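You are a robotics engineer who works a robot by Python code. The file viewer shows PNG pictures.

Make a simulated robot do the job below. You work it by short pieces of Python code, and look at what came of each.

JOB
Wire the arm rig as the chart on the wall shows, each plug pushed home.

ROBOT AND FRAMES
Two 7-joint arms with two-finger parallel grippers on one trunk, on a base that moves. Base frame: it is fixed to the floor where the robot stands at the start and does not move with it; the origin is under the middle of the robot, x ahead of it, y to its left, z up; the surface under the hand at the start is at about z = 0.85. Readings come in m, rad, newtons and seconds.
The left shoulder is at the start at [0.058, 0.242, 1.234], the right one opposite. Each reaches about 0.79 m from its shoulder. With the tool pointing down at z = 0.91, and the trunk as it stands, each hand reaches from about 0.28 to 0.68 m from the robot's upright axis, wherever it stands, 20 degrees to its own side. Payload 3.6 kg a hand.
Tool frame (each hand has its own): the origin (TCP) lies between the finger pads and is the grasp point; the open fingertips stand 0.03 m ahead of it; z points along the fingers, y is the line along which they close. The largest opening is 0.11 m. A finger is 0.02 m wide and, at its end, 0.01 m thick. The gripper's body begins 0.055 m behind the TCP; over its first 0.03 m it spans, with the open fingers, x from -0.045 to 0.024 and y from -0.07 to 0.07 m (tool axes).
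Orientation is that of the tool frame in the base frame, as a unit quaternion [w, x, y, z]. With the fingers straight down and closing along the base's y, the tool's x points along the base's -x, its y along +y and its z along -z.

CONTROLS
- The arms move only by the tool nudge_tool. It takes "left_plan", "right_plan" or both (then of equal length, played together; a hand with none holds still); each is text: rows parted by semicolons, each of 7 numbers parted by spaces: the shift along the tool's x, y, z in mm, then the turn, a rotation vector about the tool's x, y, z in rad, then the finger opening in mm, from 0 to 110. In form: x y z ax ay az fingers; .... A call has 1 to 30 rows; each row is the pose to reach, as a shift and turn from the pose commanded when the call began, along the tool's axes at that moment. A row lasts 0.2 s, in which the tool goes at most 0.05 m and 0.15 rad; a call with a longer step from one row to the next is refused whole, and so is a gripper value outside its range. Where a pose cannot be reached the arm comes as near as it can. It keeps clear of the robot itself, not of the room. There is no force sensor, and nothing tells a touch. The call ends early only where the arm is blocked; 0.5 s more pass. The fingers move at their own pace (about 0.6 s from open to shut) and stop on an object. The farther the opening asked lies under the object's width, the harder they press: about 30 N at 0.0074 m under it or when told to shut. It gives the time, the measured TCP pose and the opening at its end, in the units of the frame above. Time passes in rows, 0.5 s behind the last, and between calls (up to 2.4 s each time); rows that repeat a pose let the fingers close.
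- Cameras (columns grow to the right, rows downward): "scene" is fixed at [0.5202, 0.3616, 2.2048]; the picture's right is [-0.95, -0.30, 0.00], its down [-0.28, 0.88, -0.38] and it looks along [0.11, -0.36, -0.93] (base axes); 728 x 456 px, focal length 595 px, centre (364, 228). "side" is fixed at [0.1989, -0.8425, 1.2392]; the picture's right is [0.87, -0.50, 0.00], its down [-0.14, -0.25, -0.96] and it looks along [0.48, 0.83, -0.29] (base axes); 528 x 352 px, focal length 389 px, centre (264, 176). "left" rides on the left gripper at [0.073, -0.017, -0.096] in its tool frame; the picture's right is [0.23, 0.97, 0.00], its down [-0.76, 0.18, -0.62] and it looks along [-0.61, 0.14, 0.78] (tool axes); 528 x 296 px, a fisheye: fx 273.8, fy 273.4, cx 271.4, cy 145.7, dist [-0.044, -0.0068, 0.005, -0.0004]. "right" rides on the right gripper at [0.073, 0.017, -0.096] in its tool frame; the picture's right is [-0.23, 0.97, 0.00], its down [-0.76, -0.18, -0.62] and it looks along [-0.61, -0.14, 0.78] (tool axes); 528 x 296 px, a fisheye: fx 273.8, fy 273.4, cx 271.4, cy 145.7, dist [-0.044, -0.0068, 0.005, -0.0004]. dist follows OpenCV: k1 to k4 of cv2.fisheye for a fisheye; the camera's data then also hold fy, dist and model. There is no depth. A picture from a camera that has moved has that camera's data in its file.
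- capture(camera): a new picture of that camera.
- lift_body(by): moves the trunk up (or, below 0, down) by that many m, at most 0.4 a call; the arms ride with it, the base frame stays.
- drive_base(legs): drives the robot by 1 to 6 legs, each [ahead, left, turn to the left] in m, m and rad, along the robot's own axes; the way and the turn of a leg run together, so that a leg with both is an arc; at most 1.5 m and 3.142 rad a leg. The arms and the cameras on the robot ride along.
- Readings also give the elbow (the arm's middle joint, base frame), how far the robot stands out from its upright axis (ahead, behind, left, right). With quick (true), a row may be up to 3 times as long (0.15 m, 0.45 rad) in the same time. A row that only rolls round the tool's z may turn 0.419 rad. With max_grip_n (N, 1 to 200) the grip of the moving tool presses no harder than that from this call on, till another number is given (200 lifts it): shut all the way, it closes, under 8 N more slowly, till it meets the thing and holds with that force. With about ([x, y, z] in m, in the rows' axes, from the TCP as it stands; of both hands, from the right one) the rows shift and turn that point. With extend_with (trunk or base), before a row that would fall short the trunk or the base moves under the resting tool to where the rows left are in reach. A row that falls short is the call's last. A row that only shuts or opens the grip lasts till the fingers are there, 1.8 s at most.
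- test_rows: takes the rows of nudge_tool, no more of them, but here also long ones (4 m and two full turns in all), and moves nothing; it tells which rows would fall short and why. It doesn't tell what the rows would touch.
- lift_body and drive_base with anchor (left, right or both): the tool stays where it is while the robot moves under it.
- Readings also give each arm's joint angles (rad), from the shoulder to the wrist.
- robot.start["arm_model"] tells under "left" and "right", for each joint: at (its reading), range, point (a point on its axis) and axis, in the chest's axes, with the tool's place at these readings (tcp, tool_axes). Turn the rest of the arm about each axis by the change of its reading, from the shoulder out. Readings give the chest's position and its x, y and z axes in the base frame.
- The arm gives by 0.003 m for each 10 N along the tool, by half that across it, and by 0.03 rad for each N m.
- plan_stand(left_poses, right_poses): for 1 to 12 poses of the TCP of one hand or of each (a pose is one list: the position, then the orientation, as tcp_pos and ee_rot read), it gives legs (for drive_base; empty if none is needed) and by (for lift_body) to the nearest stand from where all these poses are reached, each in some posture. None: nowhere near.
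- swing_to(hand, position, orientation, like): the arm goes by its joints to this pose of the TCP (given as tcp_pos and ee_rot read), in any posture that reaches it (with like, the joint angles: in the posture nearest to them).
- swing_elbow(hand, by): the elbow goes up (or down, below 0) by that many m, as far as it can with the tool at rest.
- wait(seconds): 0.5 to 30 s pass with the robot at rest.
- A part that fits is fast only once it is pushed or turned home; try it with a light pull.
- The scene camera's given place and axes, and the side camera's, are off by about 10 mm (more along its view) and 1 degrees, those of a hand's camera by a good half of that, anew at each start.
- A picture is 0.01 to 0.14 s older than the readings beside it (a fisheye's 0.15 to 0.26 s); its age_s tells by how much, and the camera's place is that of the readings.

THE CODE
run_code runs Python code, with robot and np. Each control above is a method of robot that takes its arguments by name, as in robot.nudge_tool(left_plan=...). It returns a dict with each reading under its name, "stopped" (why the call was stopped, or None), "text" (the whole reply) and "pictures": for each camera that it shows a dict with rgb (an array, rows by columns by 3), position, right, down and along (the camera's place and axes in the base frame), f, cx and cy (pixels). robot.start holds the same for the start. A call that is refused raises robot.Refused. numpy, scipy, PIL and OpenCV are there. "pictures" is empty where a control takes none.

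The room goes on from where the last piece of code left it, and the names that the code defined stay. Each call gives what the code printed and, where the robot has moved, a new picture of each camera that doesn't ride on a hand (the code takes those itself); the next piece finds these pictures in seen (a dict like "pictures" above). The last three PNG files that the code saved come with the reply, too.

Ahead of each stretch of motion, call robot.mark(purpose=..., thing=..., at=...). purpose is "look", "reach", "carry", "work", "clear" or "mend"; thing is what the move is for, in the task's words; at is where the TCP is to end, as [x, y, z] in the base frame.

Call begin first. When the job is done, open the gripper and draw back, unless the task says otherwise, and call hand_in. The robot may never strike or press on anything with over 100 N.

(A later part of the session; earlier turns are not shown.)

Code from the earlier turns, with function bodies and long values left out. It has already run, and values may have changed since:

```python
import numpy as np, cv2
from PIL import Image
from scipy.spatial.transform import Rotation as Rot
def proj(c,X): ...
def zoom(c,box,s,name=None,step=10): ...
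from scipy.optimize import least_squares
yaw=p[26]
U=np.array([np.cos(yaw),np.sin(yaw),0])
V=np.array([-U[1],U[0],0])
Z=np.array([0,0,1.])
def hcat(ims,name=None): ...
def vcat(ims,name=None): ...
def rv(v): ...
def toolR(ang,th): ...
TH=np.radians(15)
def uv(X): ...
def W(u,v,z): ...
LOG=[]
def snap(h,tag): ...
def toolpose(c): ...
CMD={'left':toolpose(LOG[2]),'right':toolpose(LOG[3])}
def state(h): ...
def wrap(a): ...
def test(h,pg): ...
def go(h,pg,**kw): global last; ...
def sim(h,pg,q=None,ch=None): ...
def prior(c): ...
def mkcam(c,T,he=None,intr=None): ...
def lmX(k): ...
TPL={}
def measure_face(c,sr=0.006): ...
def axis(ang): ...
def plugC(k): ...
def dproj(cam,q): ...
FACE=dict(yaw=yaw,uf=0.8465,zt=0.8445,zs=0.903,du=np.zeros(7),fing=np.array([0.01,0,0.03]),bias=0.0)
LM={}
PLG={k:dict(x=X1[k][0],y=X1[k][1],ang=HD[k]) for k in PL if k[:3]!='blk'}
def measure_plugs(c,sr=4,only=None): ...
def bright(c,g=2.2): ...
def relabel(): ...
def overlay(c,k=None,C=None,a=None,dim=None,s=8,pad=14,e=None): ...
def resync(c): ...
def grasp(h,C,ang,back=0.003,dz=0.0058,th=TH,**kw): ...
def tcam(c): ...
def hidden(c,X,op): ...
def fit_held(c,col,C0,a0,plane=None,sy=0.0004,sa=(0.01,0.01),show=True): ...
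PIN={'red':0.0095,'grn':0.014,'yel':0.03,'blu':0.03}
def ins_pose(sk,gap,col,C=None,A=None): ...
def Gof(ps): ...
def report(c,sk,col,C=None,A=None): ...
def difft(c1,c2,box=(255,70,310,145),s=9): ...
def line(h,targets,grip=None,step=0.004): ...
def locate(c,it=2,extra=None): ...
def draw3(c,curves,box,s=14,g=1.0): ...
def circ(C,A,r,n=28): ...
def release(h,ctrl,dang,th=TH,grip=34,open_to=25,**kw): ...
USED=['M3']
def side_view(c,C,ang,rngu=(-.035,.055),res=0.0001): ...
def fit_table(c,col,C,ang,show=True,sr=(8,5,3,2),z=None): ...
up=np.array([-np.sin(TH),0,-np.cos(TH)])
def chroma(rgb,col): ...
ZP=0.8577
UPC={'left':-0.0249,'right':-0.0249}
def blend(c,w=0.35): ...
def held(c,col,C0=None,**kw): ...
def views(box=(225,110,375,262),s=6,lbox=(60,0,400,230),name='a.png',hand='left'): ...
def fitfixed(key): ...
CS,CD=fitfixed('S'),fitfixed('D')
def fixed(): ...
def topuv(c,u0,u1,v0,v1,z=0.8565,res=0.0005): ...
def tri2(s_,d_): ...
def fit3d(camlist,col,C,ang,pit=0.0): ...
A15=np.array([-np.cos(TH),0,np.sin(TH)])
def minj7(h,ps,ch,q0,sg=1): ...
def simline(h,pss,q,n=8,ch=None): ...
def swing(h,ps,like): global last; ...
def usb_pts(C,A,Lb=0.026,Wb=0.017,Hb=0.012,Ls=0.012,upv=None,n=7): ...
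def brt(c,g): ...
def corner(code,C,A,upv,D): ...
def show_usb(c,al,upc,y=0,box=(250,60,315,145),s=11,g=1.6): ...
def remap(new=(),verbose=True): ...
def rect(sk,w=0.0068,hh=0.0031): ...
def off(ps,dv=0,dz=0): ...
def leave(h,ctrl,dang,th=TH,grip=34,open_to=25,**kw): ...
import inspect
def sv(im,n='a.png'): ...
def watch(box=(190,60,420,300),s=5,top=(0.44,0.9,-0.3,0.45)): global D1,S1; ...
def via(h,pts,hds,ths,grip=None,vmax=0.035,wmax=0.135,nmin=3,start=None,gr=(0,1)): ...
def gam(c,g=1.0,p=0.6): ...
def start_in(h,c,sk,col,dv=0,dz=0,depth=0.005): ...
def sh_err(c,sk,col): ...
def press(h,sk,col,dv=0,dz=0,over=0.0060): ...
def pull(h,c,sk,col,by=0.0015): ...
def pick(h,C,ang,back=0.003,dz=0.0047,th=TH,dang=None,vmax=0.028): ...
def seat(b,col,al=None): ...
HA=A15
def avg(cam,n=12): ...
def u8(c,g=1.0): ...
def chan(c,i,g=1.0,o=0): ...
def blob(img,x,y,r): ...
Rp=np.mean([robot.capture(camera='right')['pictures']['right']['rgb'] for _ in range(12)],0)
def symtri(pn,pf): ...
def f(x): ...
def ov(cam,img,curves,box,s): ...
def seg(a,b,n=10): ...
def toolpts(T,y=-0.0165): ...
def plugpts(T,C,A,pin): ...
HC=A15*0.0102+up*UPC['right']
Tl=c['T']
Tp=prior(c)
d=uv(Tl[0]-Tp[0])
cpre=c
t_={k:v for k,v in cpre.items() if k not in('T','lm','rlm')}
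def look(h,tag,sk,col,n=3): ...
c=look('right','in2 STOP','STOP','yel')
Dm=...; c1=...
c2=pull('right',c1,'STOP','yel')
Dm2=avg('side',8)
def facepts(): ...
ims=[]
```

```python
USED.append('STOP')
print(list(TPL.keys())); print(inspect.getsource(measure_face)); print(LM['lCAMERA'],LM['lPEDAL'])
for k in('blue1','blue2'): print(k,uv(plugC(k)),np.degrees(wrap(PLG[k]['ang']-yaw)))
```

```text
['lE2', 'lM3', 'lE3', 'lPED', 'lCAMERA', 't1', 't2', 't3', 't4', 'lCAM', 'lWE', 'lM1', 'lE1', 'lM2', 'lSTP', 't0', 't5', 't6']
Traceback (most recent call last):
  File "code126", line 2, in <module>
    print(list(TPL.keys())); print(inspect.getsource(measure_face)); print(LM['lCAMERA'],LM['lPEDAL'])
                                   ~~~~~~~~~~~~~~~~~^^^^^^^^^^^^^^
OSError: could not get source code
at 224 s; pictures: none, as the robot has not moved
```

```python
print(LM['lCAMERA'],LM['lPEDAL'],USED, type(TPL['lCAMERA']))
for k in('blue1','blue2'): print(k,uv(plugC(k)),np.degrees(wrap(PLG[k]['ang']-yaw)))
for k in ('PEDAL','STOP'):
    TPL['l'+k]=TPL['lCAMERA']; LM['l'+k].update(v=LM[k]['v']+LM['lCAMERA']['v']-LM['CAMERA']['v'],z=LM['lCAMERA']['z'])
    for kk in LM['lCAMERA']:
        if kk not in('v','z','box','b'): print(kk,LM['lCAMERA'][kk],LM['l'+k].get(kk))
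for x in [x for x in LOG if x['hand']=='right'][-5:]:
    x.pop('T',None); locate(x); report(x,'STOP','yel'); print({k:v.round(2) for k,v in x['rlm'].items()})
```

```text
{'kind': 'l', 'v': np.float64(-0.14255223608543566), 'z': np.float64(0.9313045289407023), 'box': 4, 'hw': 0.0175, 'hh': 0.0125} {'kind': 'l', 'v': np.float64(-0.33331959936794103), 'z': np.float64(0.9317883367169741), 'box': 6, 'hw': 0.0175, 'hh': 0.0125} ['M3', 'CAMERA', 'CAM', 'E3', 'WE', 'WM', 'STOP'] <class 'tuple'>
blue1 [ 0.5633 -0.2058  0.8565] 150.58003077991202
blue2 [ 0.5415 -0.2439  0.8565] 150.87546253334736
kind l l
hw 0.0175 0.0175
hh 0.0125 0.0125
kind l l
hw 0.0175 0.0175
hh 0.0125 0.0125
located on ['lCAM', 'PEDAL', 'lPEDAL'] max res 0.13 shift [ 0.2 -0.3  2.9]
shoulder-socket uvz mm [-38.64   0.12   3.35] tip [-8.64  0.14  3.34] axis [ 1.     0.001 -0.   ] | vs cmd [-37.    0.3   3.7]
{'lCAM': array([ 0.02, -0.08]), 'PEDAL': array([0.06, 0.07]), 'lPEDAL': array([-0.09,  0.13])}
located on ['lCAMERA', 'PEDAL', 'lPEDAL'] max res 0.14 shift [ 0.9  0.2 -0.2]
shoulder-socket uvz mm [-23.31   0.3    0.77] tip [6.69 0.38 0.69] axis [ 1.     0.003 -0.003] | vs cmd [-21.7   0.4   1.1]
{'lCAMERA': array([-0.04, -0.06]), 'PEDAL': array([0.14, 0.02]), 'lPEDAL': array([-0.07,  0.06])}
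located on ['PEDAL', 'lPEDAL'] max res 0.08 shift [ 0.2  0.5 -0. ]
shoulder-socket uvz mm [-8.9   0.31  0.71] tip [21.1   0.27  0.53] axis [ 1.    -0.001 -0.006] | vs cmd [-7.2  0.5  1.2]
{'PEDAL': array([ 0.08, -0.02]), 'lPEDAL': array([-0.05,  0.02])}
located on ['PEDAL', 'lPEDAL'] max res 0.12 shift [-0.  -0.5  0.4]
shoulder-socket uvz mm [-0.43  0.88  1.18] tip [29.57  0.93  0.79] axis [ 1.     0.002 -0.013] | vs cmd [1.5 0.9 1.8]
{'PEDAL': array([0.1 , 0.08]), 'lPEDAL': array([-0.12, -0.06])}
located on ['PEDAL', 'lPEDAL'] max res 0.07 shift [0.9 0.5 0.6]
shoulder-socket uvz mm [-0.58  1.13  1.07] tip [29.42  1.18  0.94] axis [ 1.     0.002 -0.004] | vs cmd [1.1 1.2 1.5]
{'PEDAL': array([0.07, 0.04]), 'lPEDAL': array([-0.04, -0.01])}
at 224 s; pictures: none, as the robot has not moved
```

```python
Cb=plugC('blue2').copy(); Cb[2]=ZP; angb=PLG['blue2']['ang']
G0,a0,t0=state('right'); dang=wrap(angb-a0)-2*np.pi; print(np.degrees(dang))
Gh=np.array([Cb[0],Cb[1],0.905])-axis(angb)*0.003
pg=leave('right',[W(0.70,-0.24,1.05),Gh+Z*0.12,Gh],dang,TH,34,rot=(0.12,0.92))
print(len(pg[0])); sim('right',pg); test('right',(pg[0][:30],pg[1][:30])); print(np.array([np.r_[uv(Gof(p)),uv(p[0]+p[1]@[0.08,0.018,-0.1])] for p in pg[0][::2]]).round(3))
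```

```text
-209.12453746665264
34
sim end q [ 0.95  0.86 -1.14  2.19 -2.45  2.04  1.05] min margin 0.30 err 0.0000 elbow [ 0.46 -0.53  1.09]
30 rows: right hand would fall short: row 28, 29, 30 (row 28: joint 3, 7 at its end (1 is at the shoulder); short by 0.002 m and 2.059 rad; another posture of the arm reaches the last pose; with extend_with the robot looks for a place from which the rows are in reach)
[[ 0.823 -0.237  0.908  0.713 -0.219  1.01 ]
 [ 0.82  -0.237  0.917  0.709 -0.219  1.019]
 [ 0.791 -0.238  0.966  0.683 -0.212  1.068]
 [ 0.771 -0.238  0.983  0.673 -0.184  1.085]
 [ 0.756 -0.239  0.993  0.676 -0.161  1.095]
 [ 0.74  -0.239  1.     0.683 -0.143  1.102]
 [ 0.723 -0.24   1.006  0.694 -0.132  1.108]
 [ 0.705 -0.24   1.01   0.705 -0.129  1.112]
 [ 0.686 -0.241  1.013  0.716 -0.133  1.115]
 [ 0.668 -0.241  1.013  0.725 -0.146  1.115]
 [ 0.649 -0.242  1.012  0.73  -0.165  1.114]
 [ 0.631 -0.242  1.008  0.729 -0.189  1.11 ]
 [ 0.613 -0.243  1.003  0.722 -0.218  1.104]
 [ 0.597 -0.244  0.995  0.709 -0.248  1.097]
 [ 0.582 -0.244  0.985  0.688 -0.278  1.087]
 [ 0.563 -0.245  0.966  0.657 -0.305  1.068]
 [ 0.544 -0.245  0.914  0.632 -0.315  1.016]]
at 224 s; pictures: scene, side
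```

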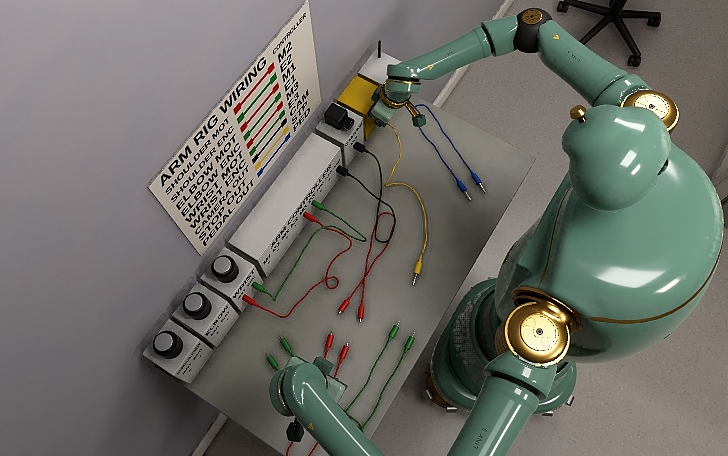

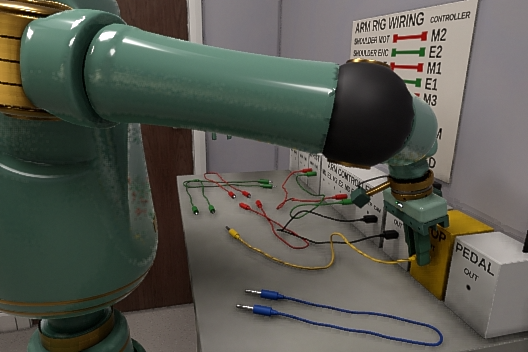

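```python
def plan_text(h,poses,grips):
    p0,R0_=CMD[h]; rows=[]; prev=np.zeros(3)
    for (p,Rm),g_ in zip(poses,grips):
        w=Rot.from_matrix(R0_.T@Rm).as_rotvec(); n_=np.linalg.norm(w)
        if n_>1e-6:
            w2=w*(1-2*np.pi/n_)
            if np.linalg.norm(w2-prev)<np.linalg.norm(w-prev): w=w2
        prev=w; d=R0_.T@(p-p0)*1000
        rows.append('%.2f %.2f %.2f %.5f %.5f %.5f %.1f'%(*d,*w,g_))
    return '; '.join(rows)
Gh=np.array([Cb[0],Cb[1],0.925])-axis(angb)*0.003
pg=leave('right',[W(0.70,-0.24,1.06),Gh+Z*0.09,Gh],dang,TH,34,rot=(0.1,1.0),wmax=0.148,vmax=0.04)
print(len(pg[0])); sim('right',pg); test('right',(pg[0][:30],pg[1][:30])); print(np.array([np.r_[uv(Gof(p)),uv(p[0]+p[1]@[0.08,0.018,-0.1])] for p in pg[0][::2]]).round(3))
```

```text
30
sim end q [ 0.98  0.86 -1.11  2.21 -2.44  2.1   1.04] min margin 0.29 err 0.0000 elbow [ 0.47 -0.53  1.1 ]
30 rows: every row is in reach
[[ 0.823 -0.237  0.908  0.713 -0.219  1.01 ]
 [ 0.819 -0.237  0.918  0.709 -0.219  1.02 ]
 [ 0.788 -0.238  0.97   0.681 -0.206  1.072]
 [ 0.766 -0.238  0.988  0.673 -0.177  1.09 ]
 [ 0.747 -0.239  0.999  0.676 -0.153  1.101]
 [ 0.726 -0.24   1.008  0.684 -0.136  1.11 ]
 [ 0.704 -0.24   1.013  0.694 -0.129  1.115]
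 [ 0.681 -0.241  1.016  0.704 -0.132  1.118]
 [ 0.658 -0.242  1.015  0.711 -0.143  1.117]
 [ 0.635 -0.242  1.012  0.715 -0.164  1.114]
 [ 0.613 -0.243  1.006  0.712 -0.191  1.108]
 [ 0.593 -0.244  0.997  0.703 -0.223  1.098]
 [ 0.575 -0.244  0.985  0.686 -0.256  1.087]
 [ 0.56  -0.245  0.969  0.662 -0.289  1.071]
 [ 0.545 -0.245  0.935  0.633 -0.314  1.037]]
at 224 s; pictures: scene, side
```

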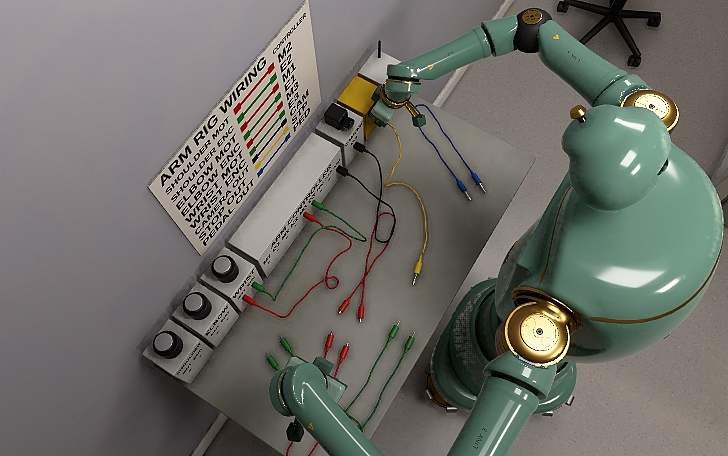

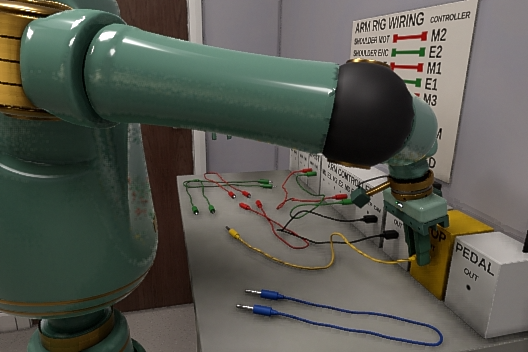

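```python
def shot(h,tag,n=3):
    for _ in range(n-1): robot.capture(camera=h)
    c=snap(h,tag); c['used']=list(USED); blend(c); locate(c); return c
robot.mark(purpose='reach',thing='blue lead plug for PEDAL OUT',at=[float(x) for x in Cb])
go('right',pg)
c=shot('right','hover b2')
Cb2,angb2,im=fit_table(c,'blu',Cb,angb,z=ZP); sv(im,'a.png')
sv(Image.fromarray(gam(c,1.2,0.8)['rgb']).resize((1056,592),Image.BICUBIC),'c.png')
```

```text
t 230.9 stopped None err uvz mm [-1.8 -1.8 -1.6] grip 0.0341 q [0.915, 0.846, -1.038, 2.215, -2.501, 2.169, 0.984]
plug uv [ 0.5423 -0.2451  0.8577] heading 149.9 moved [ 0.8 -1.2  0. ] n 36 rms 0.36
at 231 s; pictures: scene, side, a.png, c.png
```

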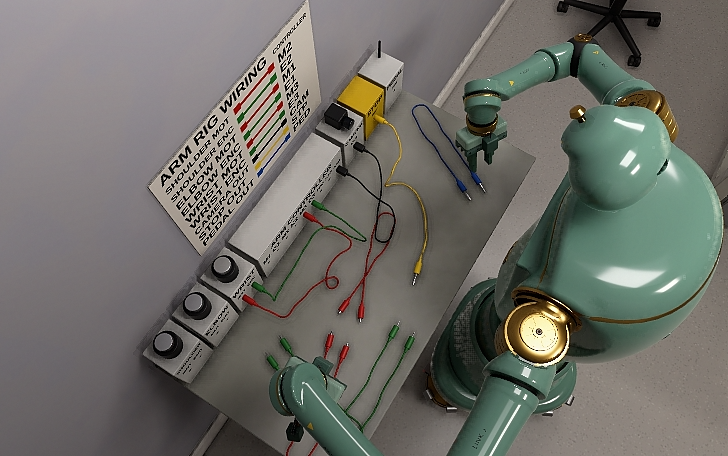

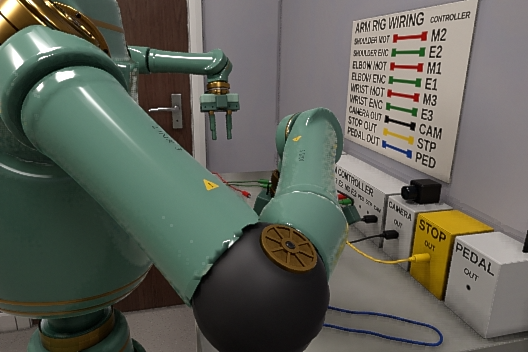

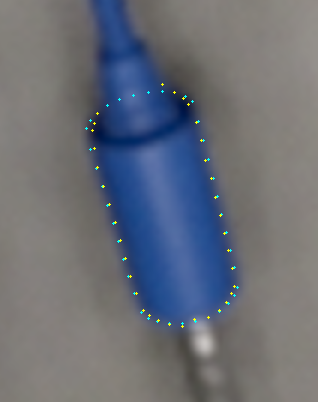

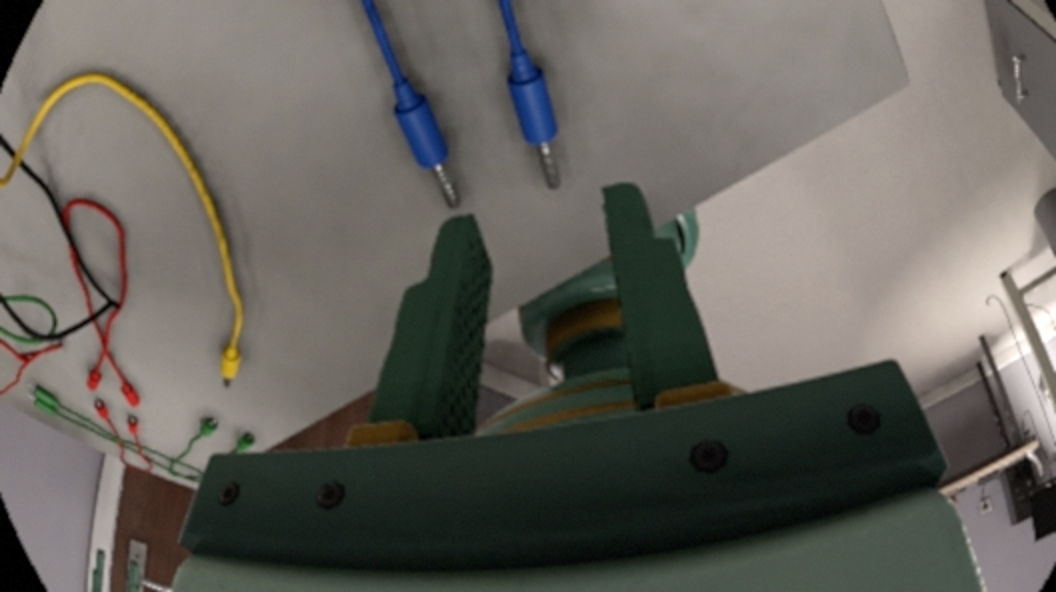

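```python
resync(c); pick('right',Cb2,angb2,dz=0.0040,vmax=0.022)
b=shot('right','grip b2'); print(b['tcp'][2],prior(b)[0][2])
HC_,HA_,im=seat(b,'blu')
sv(hcat([zoom(gam(x,1.6),(245,85,300,175),7,step=5) for x in (LOG[15],cpre,b)]),'b.png')
```

```text
shift [  1.8  -0.1 -70.5] turn -1.2
t 233.0 stopped None err uvz mm [ 1.2 -0.7  1. ] grip 0.0125 q [0.78, 0.822, -1.086, 2.101, -2.581, 2.004, 0.984]
0.8811 0.8819392255693811
0.008 held C [-1.54 -0.56 26.18] yaw/pitch [-0.001 -0.004] n 7 rms 0.31 along 8.26 
0.0105 held C [-8.05 -0.48 27.93] yaw/pitch [0.001 0.   ] n 12 rms 0.13 along 15.01 
0.013 held C [-8.06 -0.5  27.93] yaw/pitch [0.003 0.001] n 12 rms 0.13 along 15.02
at 233 s; pictures: scene, side, b.png
```

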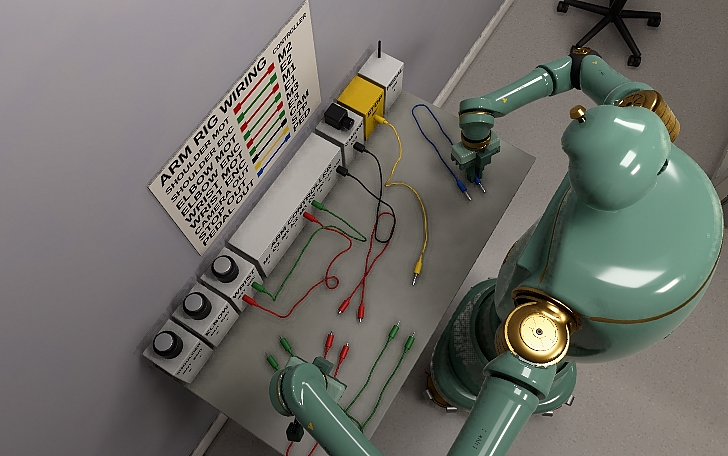

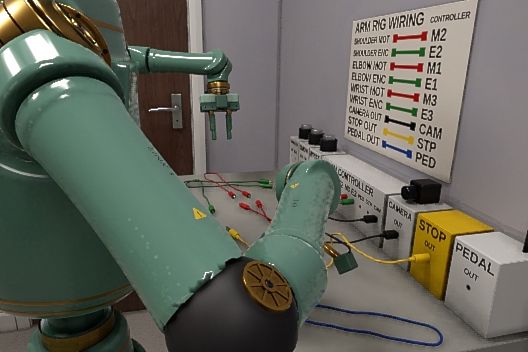

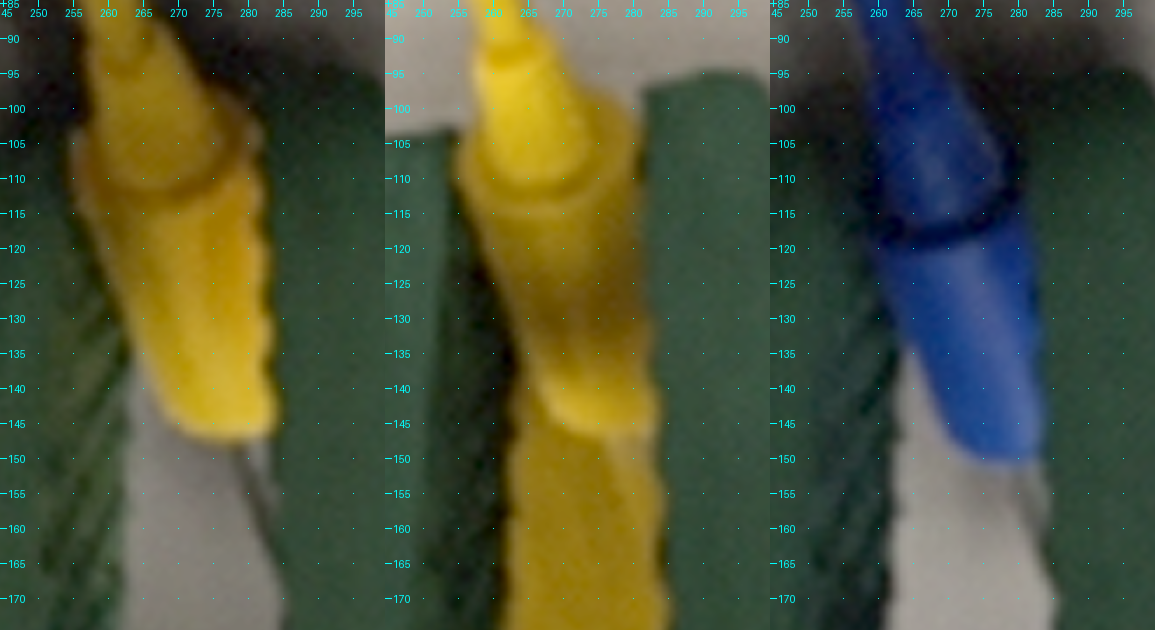

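```python
HA=A15; HC=A15*0.0150+up*UPC['right']; LOGb2=b
G0,a0,t0=state('right'); dh=(yaw-a0)%(2*np.pi); print(np.degrees(dh))
ps=ins_pose('PEDAL',PIN['blu']+0.007,'blu'); G1=Gof(ps); print(uv(G1))
pg=via('right',[W(0.555,-0.258,0.91),W(0.60,-0.30,0.99),W(0.67,-0.335,1.005),W(0.742,-0.337,0.955),G1],dh*np.array([0.1,0.42,0.75,0.98,1]),[TH]*5,vmax=0.035,wmax=0.146)
print(len(pg[0])); sim('right',pg); test('right',(pg[0][:30],pg[1][:30]))
assert len(pg[0])<=30
robot.mark(purpose='carry',thing='blue lead plug to PEDAL OUT',at=[float(x) for x in ps[0]])
go('right',pg)
c=look('right','pre PEDAL','PEDAL','blu'); print('prior',(uv(prior(c)[0]-CMD['right'][0])*1e3).round(1))
Dm=avg('side',8)
sv(ov(CD,u8(Dm,1.3),[(toolpts(c['T']),(255,0,0)),(plugpts(c['T'],HC,HA,0.03),(255,0,0)),(plugpts(prior(c),HC,HA,0.03),(0,255,255)),([lmX('PEDAL')],(255,0,255))],(410,270,485,310),18),'a.png')
sv(Image.fromarray(gam(c,1.2,0.8)['rgb']).resize((1056,592),Image.BICUBIC),'c.png')
sv(hcat([zoom(gam(x,1.8),(245,85,300,175),7,step=5) for x in (b,c)]),'b.png')
```

```text
210.10151329536322
[ 0.7816 -0.3333  0.9086]
29
sim end q [ 1.66  0.81 -1.9   1.65 -2.19  1.25 -2.55] min margin 0.33 err 0.0000 elbow [ 0.52 -0.52  1.22]
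29 rows: every row is in reach
t 239.2 stopped None err uvz mm [1.6 1.2 1. ] grip 0.0126 q [1.611, 0.815, -1.833, 1.646, -2.225, 1.297, -2.567]
shoulder-socket uvz mm [-35.42   1.5    1.28] tip [-5.43  1.45  1.29] axis [ 1.    -0.002  0.   ] | vs cmd [1.6 1.5 1.3]
prior [1.6 1.5 1.3]
at 239 s; pictures: scene, side, a.png, c.png, b.png
```

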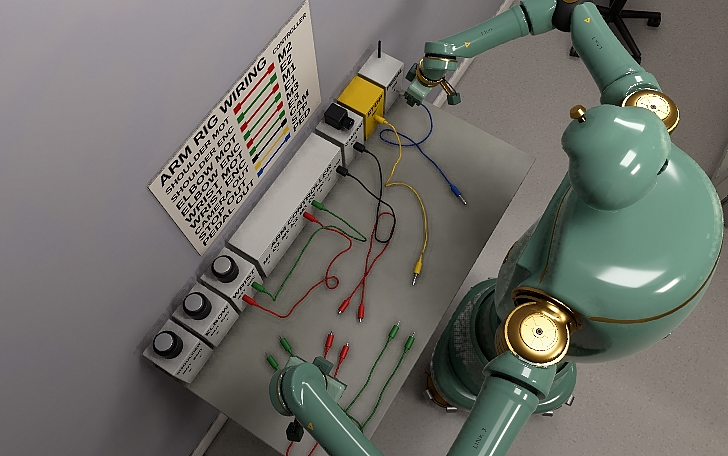

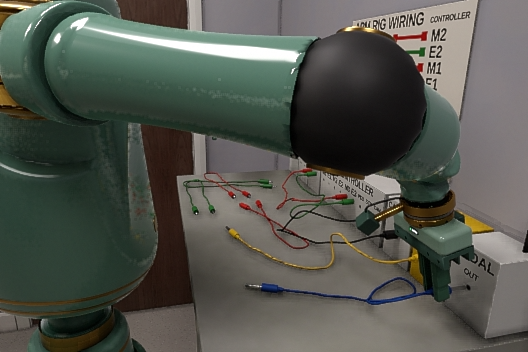

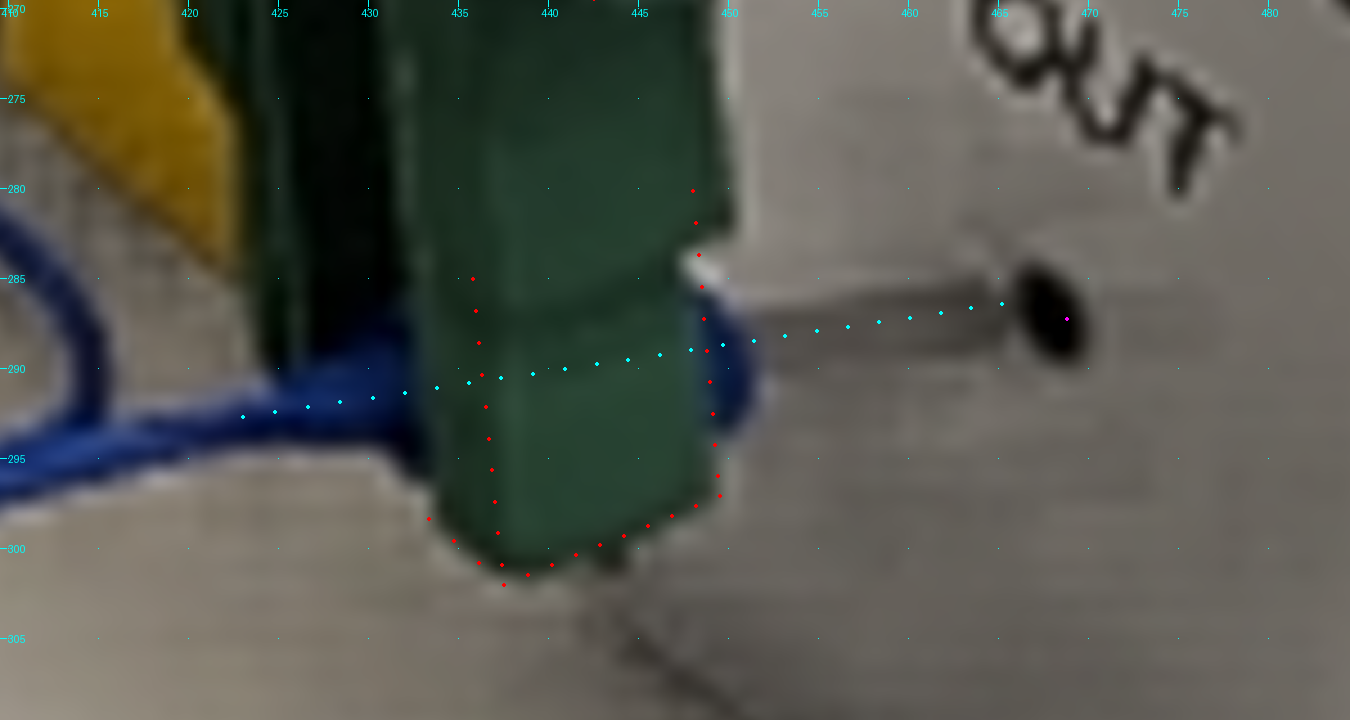

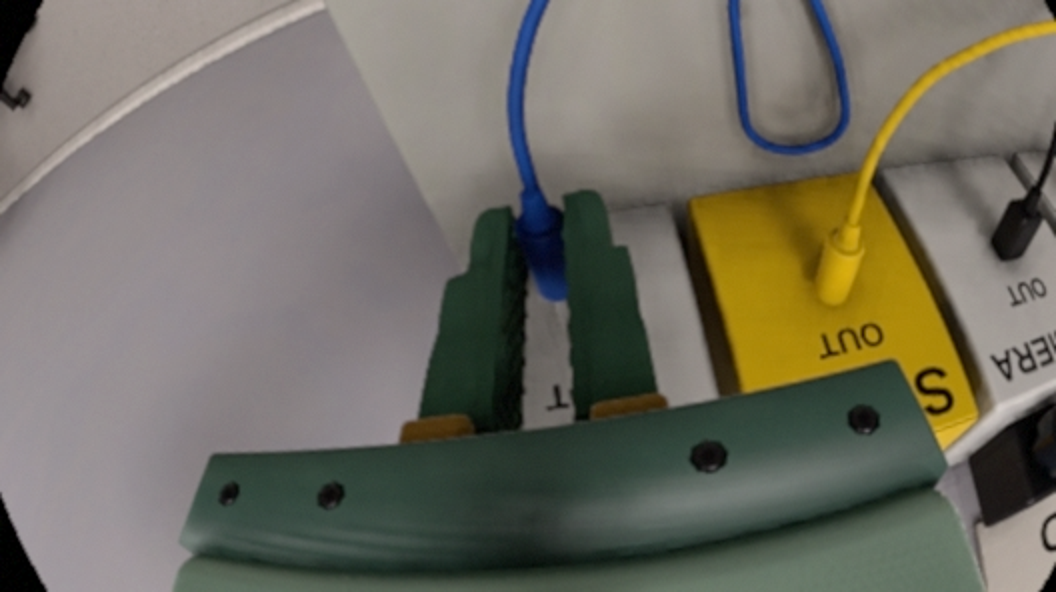

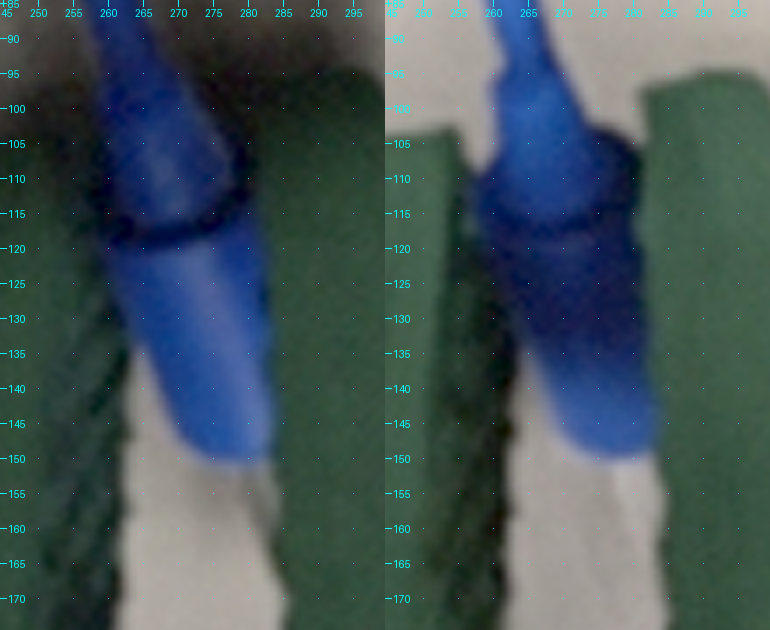

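```python
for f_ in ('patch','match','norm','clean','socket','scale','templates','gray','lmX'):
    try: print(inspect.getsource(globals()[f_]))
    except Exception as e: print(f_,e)
print([np.shape(x) for x in TPL['lCAMERA']])
```

```text
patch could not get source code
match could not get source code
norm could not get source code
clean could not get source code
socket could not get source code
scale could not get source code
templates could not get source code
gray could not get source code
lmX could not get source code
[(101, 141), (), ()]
at 239 s; pictures: none, as the robot has not moved
```

```python
def facepatch(c,T,v0,z0,hw=0.0175,hh=0.011,res=0.00025,off=(0,0)):
    vs=np.arange(-hw,hw+1e-9,res); zs=np.arange(-hh,hh+1e-9,res); vv,zz=np.meshgrid(vs,zs)
    X=W(FACE['uf'],0,0)[None]+(v0+off[0]-vv.ravel())[:,None]*V+(z0+off[1]-zz.ravel())[:,None]*Z
    px=proj(mkcam(c,T),X).reshape(vv.shape+(2,)).astype(np.float32)
    im=cv2.remap(c['rgb'].astype(np.float32),px[...,0],px[...,1],cv2.INTER_CUBIC)
    return im,px
def dark(im):
    g_=im[...,0]+im[...,1]; bg=cv2.GaussianBlur(cv2.dilate(g_,np.ones((15,15))),(0,0),5); return np.clip(1-g_/bg,0,1)
pc=[x for x in LOG if x['tag']=='pull CAM'][0]
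OUT=dark(facepatch(pc,pc['T'],LM['CAMERA']['v'],0.9318)[0])
def labelfit(c,T,v0,z0=0.9318,tpl=None,mask=None,R=0.004):
    tpl=OUT if tpl is None else tpl
    def cost(o):
        im,px=facepatch(c,T,v0,z0,off=o); d=dark(im); m=np.ones(d.shape,bool) if mask is None else mask(px)
        a_=cv2.GaussianBlur(d,(0,0),1.2)[m]; b_=cv2.GaussianBlur(tpl,(0,0),1.8)[m]; return -np.corrcoef(a_,b_)[0,1]
    gr_=[(x,y) for x in np.arange(-R,R+1e-9,0.001) for y in np.arange(-R,R+1e-9,0.001)]; o=gr_[int(np.argmin([cost(g_) for g_ in gr_]))]
    from scipy.optimize import minimize
    r=minimize(lambda x:cost(x*1e-3),np.array(o)*1e3,method='Nelder-Mead',options=dict(xatol=0.02,fatol=1e-5,initial_simplex=np.array(o)*1e3+np.array([[0,0],[.5,0],[0,.5]])))
    X=W(FACE['uf'],v0+r.x[0]*1e-3,z0+r.x[1]*1e-3); return proj(mkcam(c,T),X[None])[0],r.x,-r.fun
def relocate(c,obs,sp=8e-4,sr=1.5e-3):
    p0,R0_=prior(c); X=np.array([o[0] for o in obs]); px=np.array([o[1] for o in obs]); sg=np.array([o[2] for o in obs])[:,None]
    f=lambda x: np.r_[((proj(mkcam(c,(p0+x[:3],rv(x[3:])@R0_)),X)-px)/sg).ravel(),x[:3]/sp,x[3:]/sr]
    s=least_squares(f,np.zeros(6),x_scale=1e-3); x=s.x; c['T']=(p0+x[:3],rv(x[3:])@R0_); print('shift',(uv(x[:3])*1e3).round(1),'rot',(uv(x[3:])*1e3).round(1),'res',(s.fun[:-6].reshape(-1,2)*sg).round(2).tolist())
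gap=lambda px:(px[...,0]>264.5)&(px[...,0]<283.5)&(px[...,1]<209)&(px[...,1]>165)
vis=lambda px:(px[...,1]<205-(px[...,0]-330)*0.2)|(px[...,0]>462)
def outs(c,own,others):
    obs=[]
    for k in [own]+others:
        p_,o,sc_=labelfit(c,prior(c),LM[k]['v'],mask=gap if k==own else (vis if LM[k]['v']>LM[own]['v'] else None)); print(k,o.round(2),'ncc %.2f'%sc_)
        if sc_>0.6: obs.append((W(FACE['uf'],LM[k]['v'],0.9318),p_,0.3 if k==own else 0.2))
    return obs
relocate(c,outs(c,'PEDAL',['STOP','CAMERA'])); report(c,'PEDAL','blu')
print('--- earlier'); HCb=HC; HC=A15*0.0102+up*UPC['right']
for x in [x for x in LOG if x['tag'] in('pre STOP','in STOP','in2 STOP','pull STOP')]:
    relocate(x,outs(x,'STOP',['PEDAL','CAMERA'])); report(x,'STOP','yel')
HC=HCb
sv(np.uint8(255*(1-np.hstack([OUT,dark(facepatch(c,c['T'],LM['STOP']['v'],0.9318)[0]),dark(facepatch(c,c['T'],LM['PEDAL']['v'],0.9318)[0])]))).repeat(3,0).repeat(3,1),'a.png')
```

```text
PEDAL [ 1.29 -1.12] ncc 0.98
STOP [ 1.21 -1.26] ncc 0.97
CAMERA [ 0.98 -1.18] ncc 0.88
shift [-0.1 -1.2  1.2] rot [ 0.4 -0.3  0.1] res [[-0.11, -0.02], [-0.03, 0.1], [0.07, -0.06]]
shoulder-socket uvz mm [-35.5    0.3    2.46] tip [-5.5   0.26  2.47] axis [ 1.    -0.002  0.   ] | vs cmd [1.5 0.3 2.5]
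--- earlier
STOP [ 0.54 -2.91] ncc 0.98
PEDAL [ 0.22 -3.09] ncc 0.98
CAMERA [ 0.52 -2.58] ncc 0.99
shift [ 0.3 -0.5  2.6] rot [-1.4 -0.6  0.7] res [[-0.12, 0.16], [-0.01, 0.14], [0.05, -0.09]]
shoulder-socket uvz mm [-38.55  -0.07   3.05] tip [-8.55 -0.07  3.04] axis [ 1. -0. -0.] | vs cmd [ 3.2 96.2  3.1]
STOP [-0.19  0.06] ncc 0.98
PEDAL [-0.82 -0.18] ncc 0.98
CAMERA [0.26 0.09] ncc 0.99
shift [ 0.8  0.1 -0.4] rot [-0.6  0.1  0.5] res [[-0.05, -0.1], [0.07, 0.08], [-0.03, -0.02]]
shoulder-socket uvz mm [-23.42   0.16   0.54] tip [6.58 0.24 0.45] axis [ 1.     0.003 -0.003] | vs cmd [18.4 96.3  0.6]
STOP [-0.33  0.5 ] ncc 0.97
PEDAL [-0.52  0.21] ncc 0.98
CAMERA [-0.9   0.84] ncc 0.99
shift [-0.3  0.5 -0.3] rot [-1.4  0.   1.8] res [[-0.26, 0.08], [0.11, 0.09], [0.06, -0.15]]
shoulder-socket uvz mm [-9.46  0.3   0.42] tip [20.54  0.31  0.24] axis [ 1.     0.    -0.006] | vs cmd [32.4 96.5  0.6]
STOP [ 0.07 -0.8 ] ncc 0.95
PEDAL [-1.17 -0.9 ] ncc 0.98
CAMERA [ 1.2  -0.69] ncc 0.99
shift [ 1.5 -0.3 -0.1] rot [-0.5 -0.   0.4] res [[-0.01, 0.02], [0.06, 0.04], [-0.05, -0.02]]
shoulder-socket uvz mm [-0.04  0.36  0.3 ] tip [29.96  0.42  0.16] axis [ 1.     0.002 -0.004] | vs cmd [41.8 96.5  0.4]
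at 239 s; pictures: a.png
```

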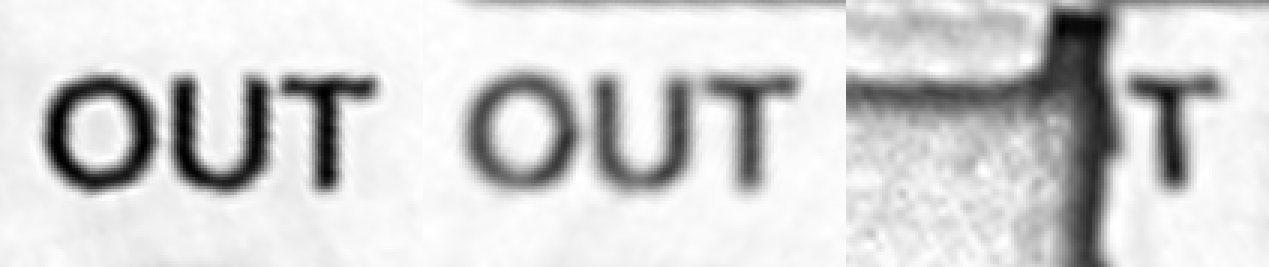

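```python
last=robot.wait(seconds=0.5)
c=snap('right','pre2 PEDAL'); c['used']=list(USED); relocate(c,outs(c,'PEDAL',['STOP','CAMERA'])); report(c,'PEDAL','blu'); print('prior',(uv(prior(c)[0]-CMD['right'][0])*1e3).round(1))
```

```text
PEDAL [ 0.4  -0.17] ncc 0.98
STOP [ 1.06 -0.52] ncc 0.85
CAMERA [1.18 0.1 ] ncc 0.84
shift [ 0.8 -0.6 -0. ] rot [-0.8 -0.   0.3] res [[0.1, -0.25], [-0.05, 0.37], [-0.04, -0.28]]
shoulder-socket uvz mm [-34.88   1.12   1.46] tip [-4.88  1.07  1.47] axis [ 1.    -0.002  0.   ] | vs cmd [2.1 1.2 1.5]
prior [1.4 1.8 1.5]
at 240 s; pictures: scene, side
```

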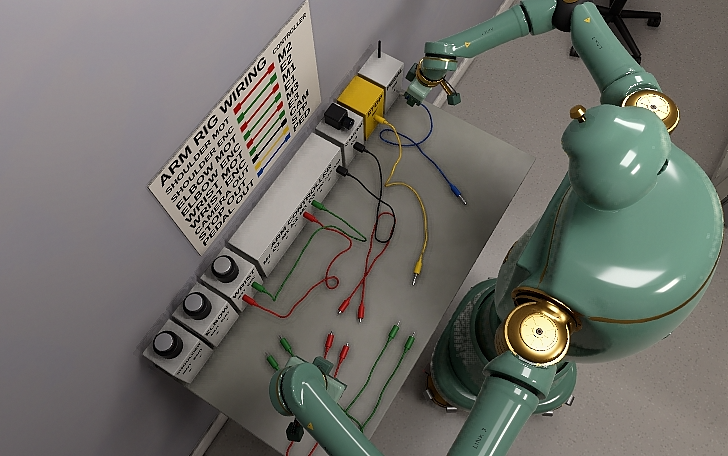

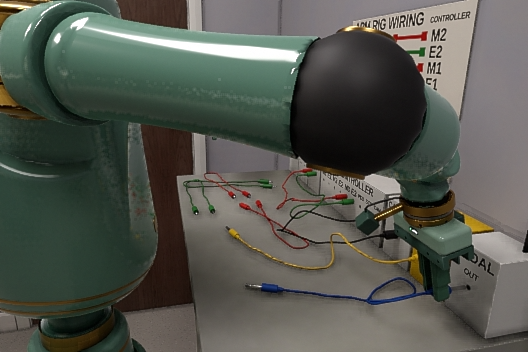

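```python
def lookR(tag,sk,col,others):
    c=snap('right',tag); c['used']=list(USED); relocate(c,outs(c,sk,others)); report(c,sk,col); return c
cpre=c
robot.mark(purpose='work',thing='blue lead plug into PEDAL OUT',at=[float(x) for x in ins_pose('PEDAL',0,'blu')[0]])
resync(c); go('right',line('right',[off(ins_pose('PEDAL',g_,'blu'),0.0003,0.0005) for g_ in (0.032,0.0235)],step=0.003))
c=lookR('in PEDAL','PEDAL','blu',['STOP','CAMERA'])
Dm=avg('side',4)
sv(vcat([ov(CD,u8(Dm,1.3),[(plugpts(c['T'],HC,HA,0.03),(0,255,255))],(420,275,485,305),16),hcat([zoom(gam(x,2.0),(245,85,300,175),6,step=5) for x in (cpre,c)])]),'a.png')
```

```text
t 241.1 stopped None err uvz mm [-1.2 -0.2 -0.4] grip 0.0125 q [1.607, 0.791, -1.826, 1.588, -2.199, 1.285, -2.611]
PEDAL [ 0.44 -0.4 ] ncc 0.98
STOP [ 0.63 -0.44] ncc 0.99
code134:8: RuntimeWarning: invalid value encountered in divide
  g_=im[...,0]+im[...,1]; bg=cv2.GaussianBlur(cv2.dilate(g_,np.ones((15,15))),(0,0),5); return np.clip(1-g_/bg,0,1)
CAMERA [-2.  4.] ncc nan
shift [ 0.3 -0.5  0.3] rot [ 0.1 -0.1 -0.2] res [[-0.01, -0.0], [-0.01, 0.02]]
shoulder-socket uvz mm [-24.23   0.16   0.04] tip [ 5.77  0.34 -0.03] axis [ 1.     0.006 -0.002] | vs cmd [-0.7 -0.3 -0.4]
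at 241 s; pictures: scene, side, a.png
```

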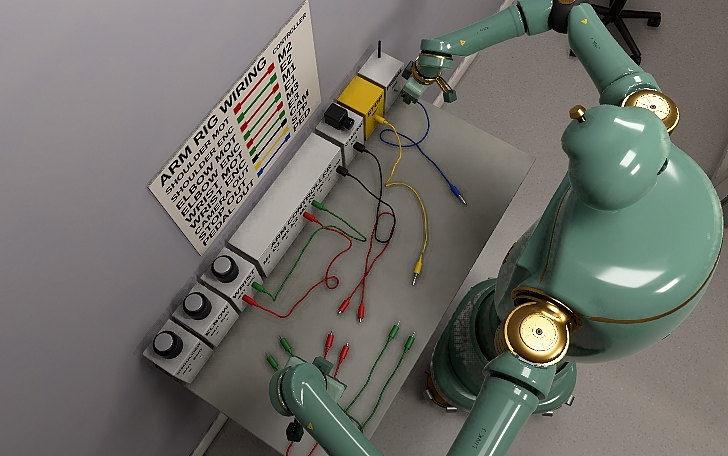

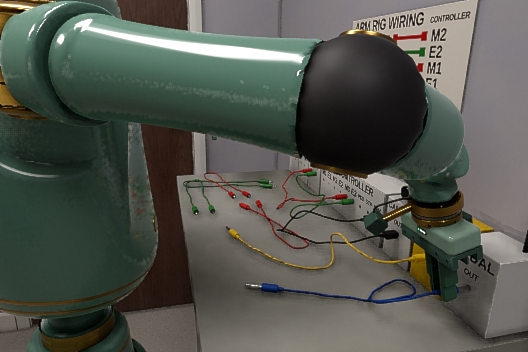

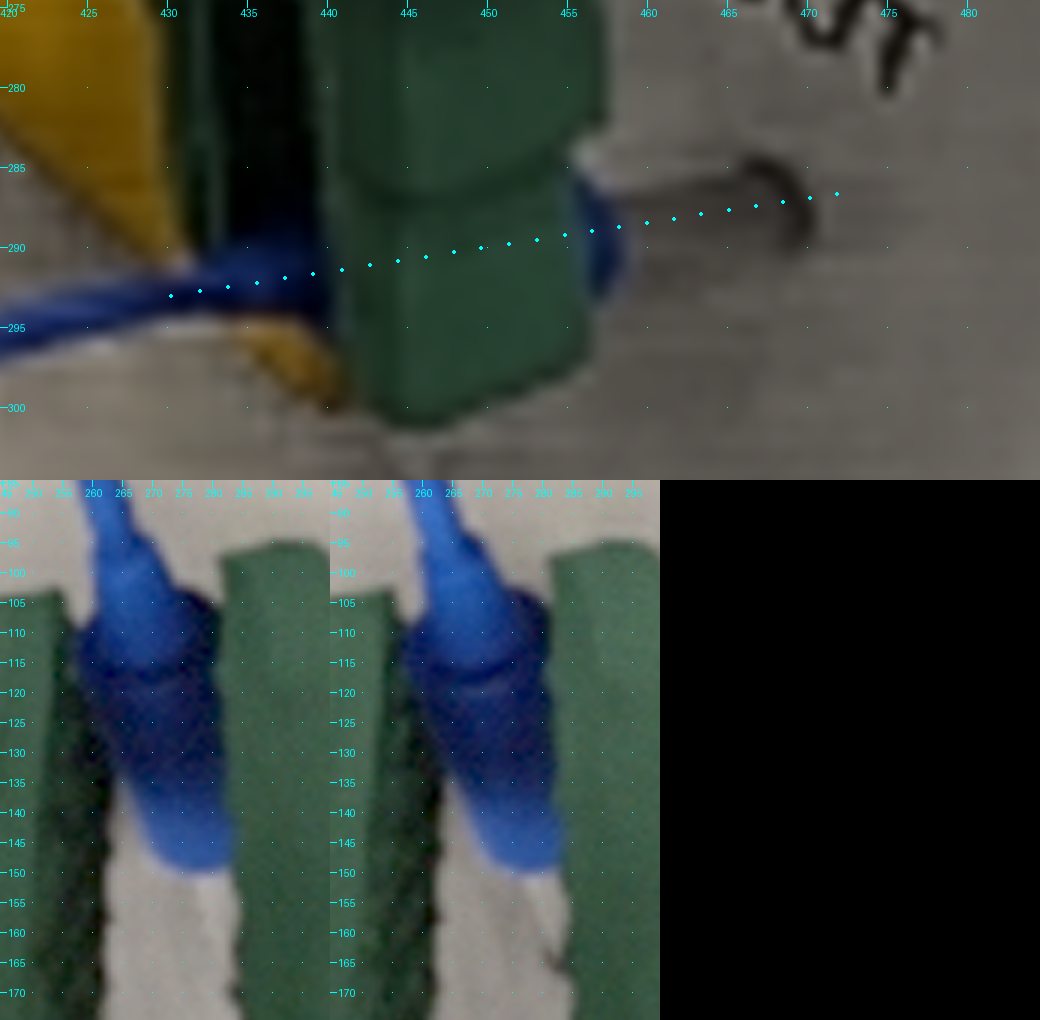

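```python
go('right',line('right',[off(ins_pose('PEDAL',g_,'blu'),0.0003,0.0004) for g_ in (0.004,)],step=0.005)+() if False else (lambda a_,b_:(a_[0]+b_,a_[1]+[0]*len(b_)))(line('right',[off(ins_pose('PEDAL',0.003,'blu'),0.0003,0.0004)],step=0.005),[off(ins_pose('PEDAL',g_,'blu'),0.0003,0.0004) for g_ in (0,-0.003,-0.006)]))
c1=lookR('home PEDAL','PEDAL','blu',['STOP']); Dm=avg('side',4)
if sh_err(c1,'PEDAL','blu')[0]>-1.5:
    lag=uv(CMD['right'][0]-c1['T'][0])[0]
    go('right',line('right',[(CMD['right'][0]-U*(lag+0.0015),CMD['right'][1])],step=0.004)); c2=lookR('pull PEDAL','PEDAL','blu',['STOP']); Dm2=avg('side',4)
    sv(vcat([hcat([zoom(u8(D_,1.6),(440,275,485,305),14,step=5) for D_ in (Dm,Dm2)]),hcat([zoom(gam(x,2.0),(245,85,300,175),6,step=5) for x in (c,c1,c2)])]),'a.png')
```

```text
t 243.0 stopped None err uvz mm [-5.7  0.6  0.4] grip 0.0125 q [1.599, 0.723, -1.813, 1.445, -2.14, 1.279, -2.695]
PEDAL [ 0.84 -0.2 ] ncc 0.97
STOP [1.1  0.15] ncc 0.99
shift [ 0.4 -0.9 -0.2] rot [-1.   0.   0.3] res [[0.03, 0.24], [-0.06, -0.1]]
shoulder-socket uvz mm [-0.06  0.13  0.03] tip [29.94  0.25 -0.23] axis [ 1.     0.004 -0.009] | vs cmd [-5.8 -0.3 -0.1]
t 243.7 stopped None err uvz mm [ 1.3  0.6 -0. ] grip 0.0125 q [1.6, 0.737, -1.815, 1.473, -2.159, 1.274, -2.67]
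PEDAL [ 0.23 -0.67] ncc 0.98
STOP [ 1.8  -0.52] ncc 0.99
shift [ 1.8 -0.6 -0.5] rot [-0.6  0.  -0.3] res [[0.21, 0.09], [-0.14, -0.01]]
shoulder-socket uvz mm [ 0.97  0.17 -0.03] tip [30.97  0.28  0.03] axis [1.    0.004 0.002] | vs cmd [ 2.3 -0.2 -0.5]
at 244 s; pictures: scene, side, a.png
```

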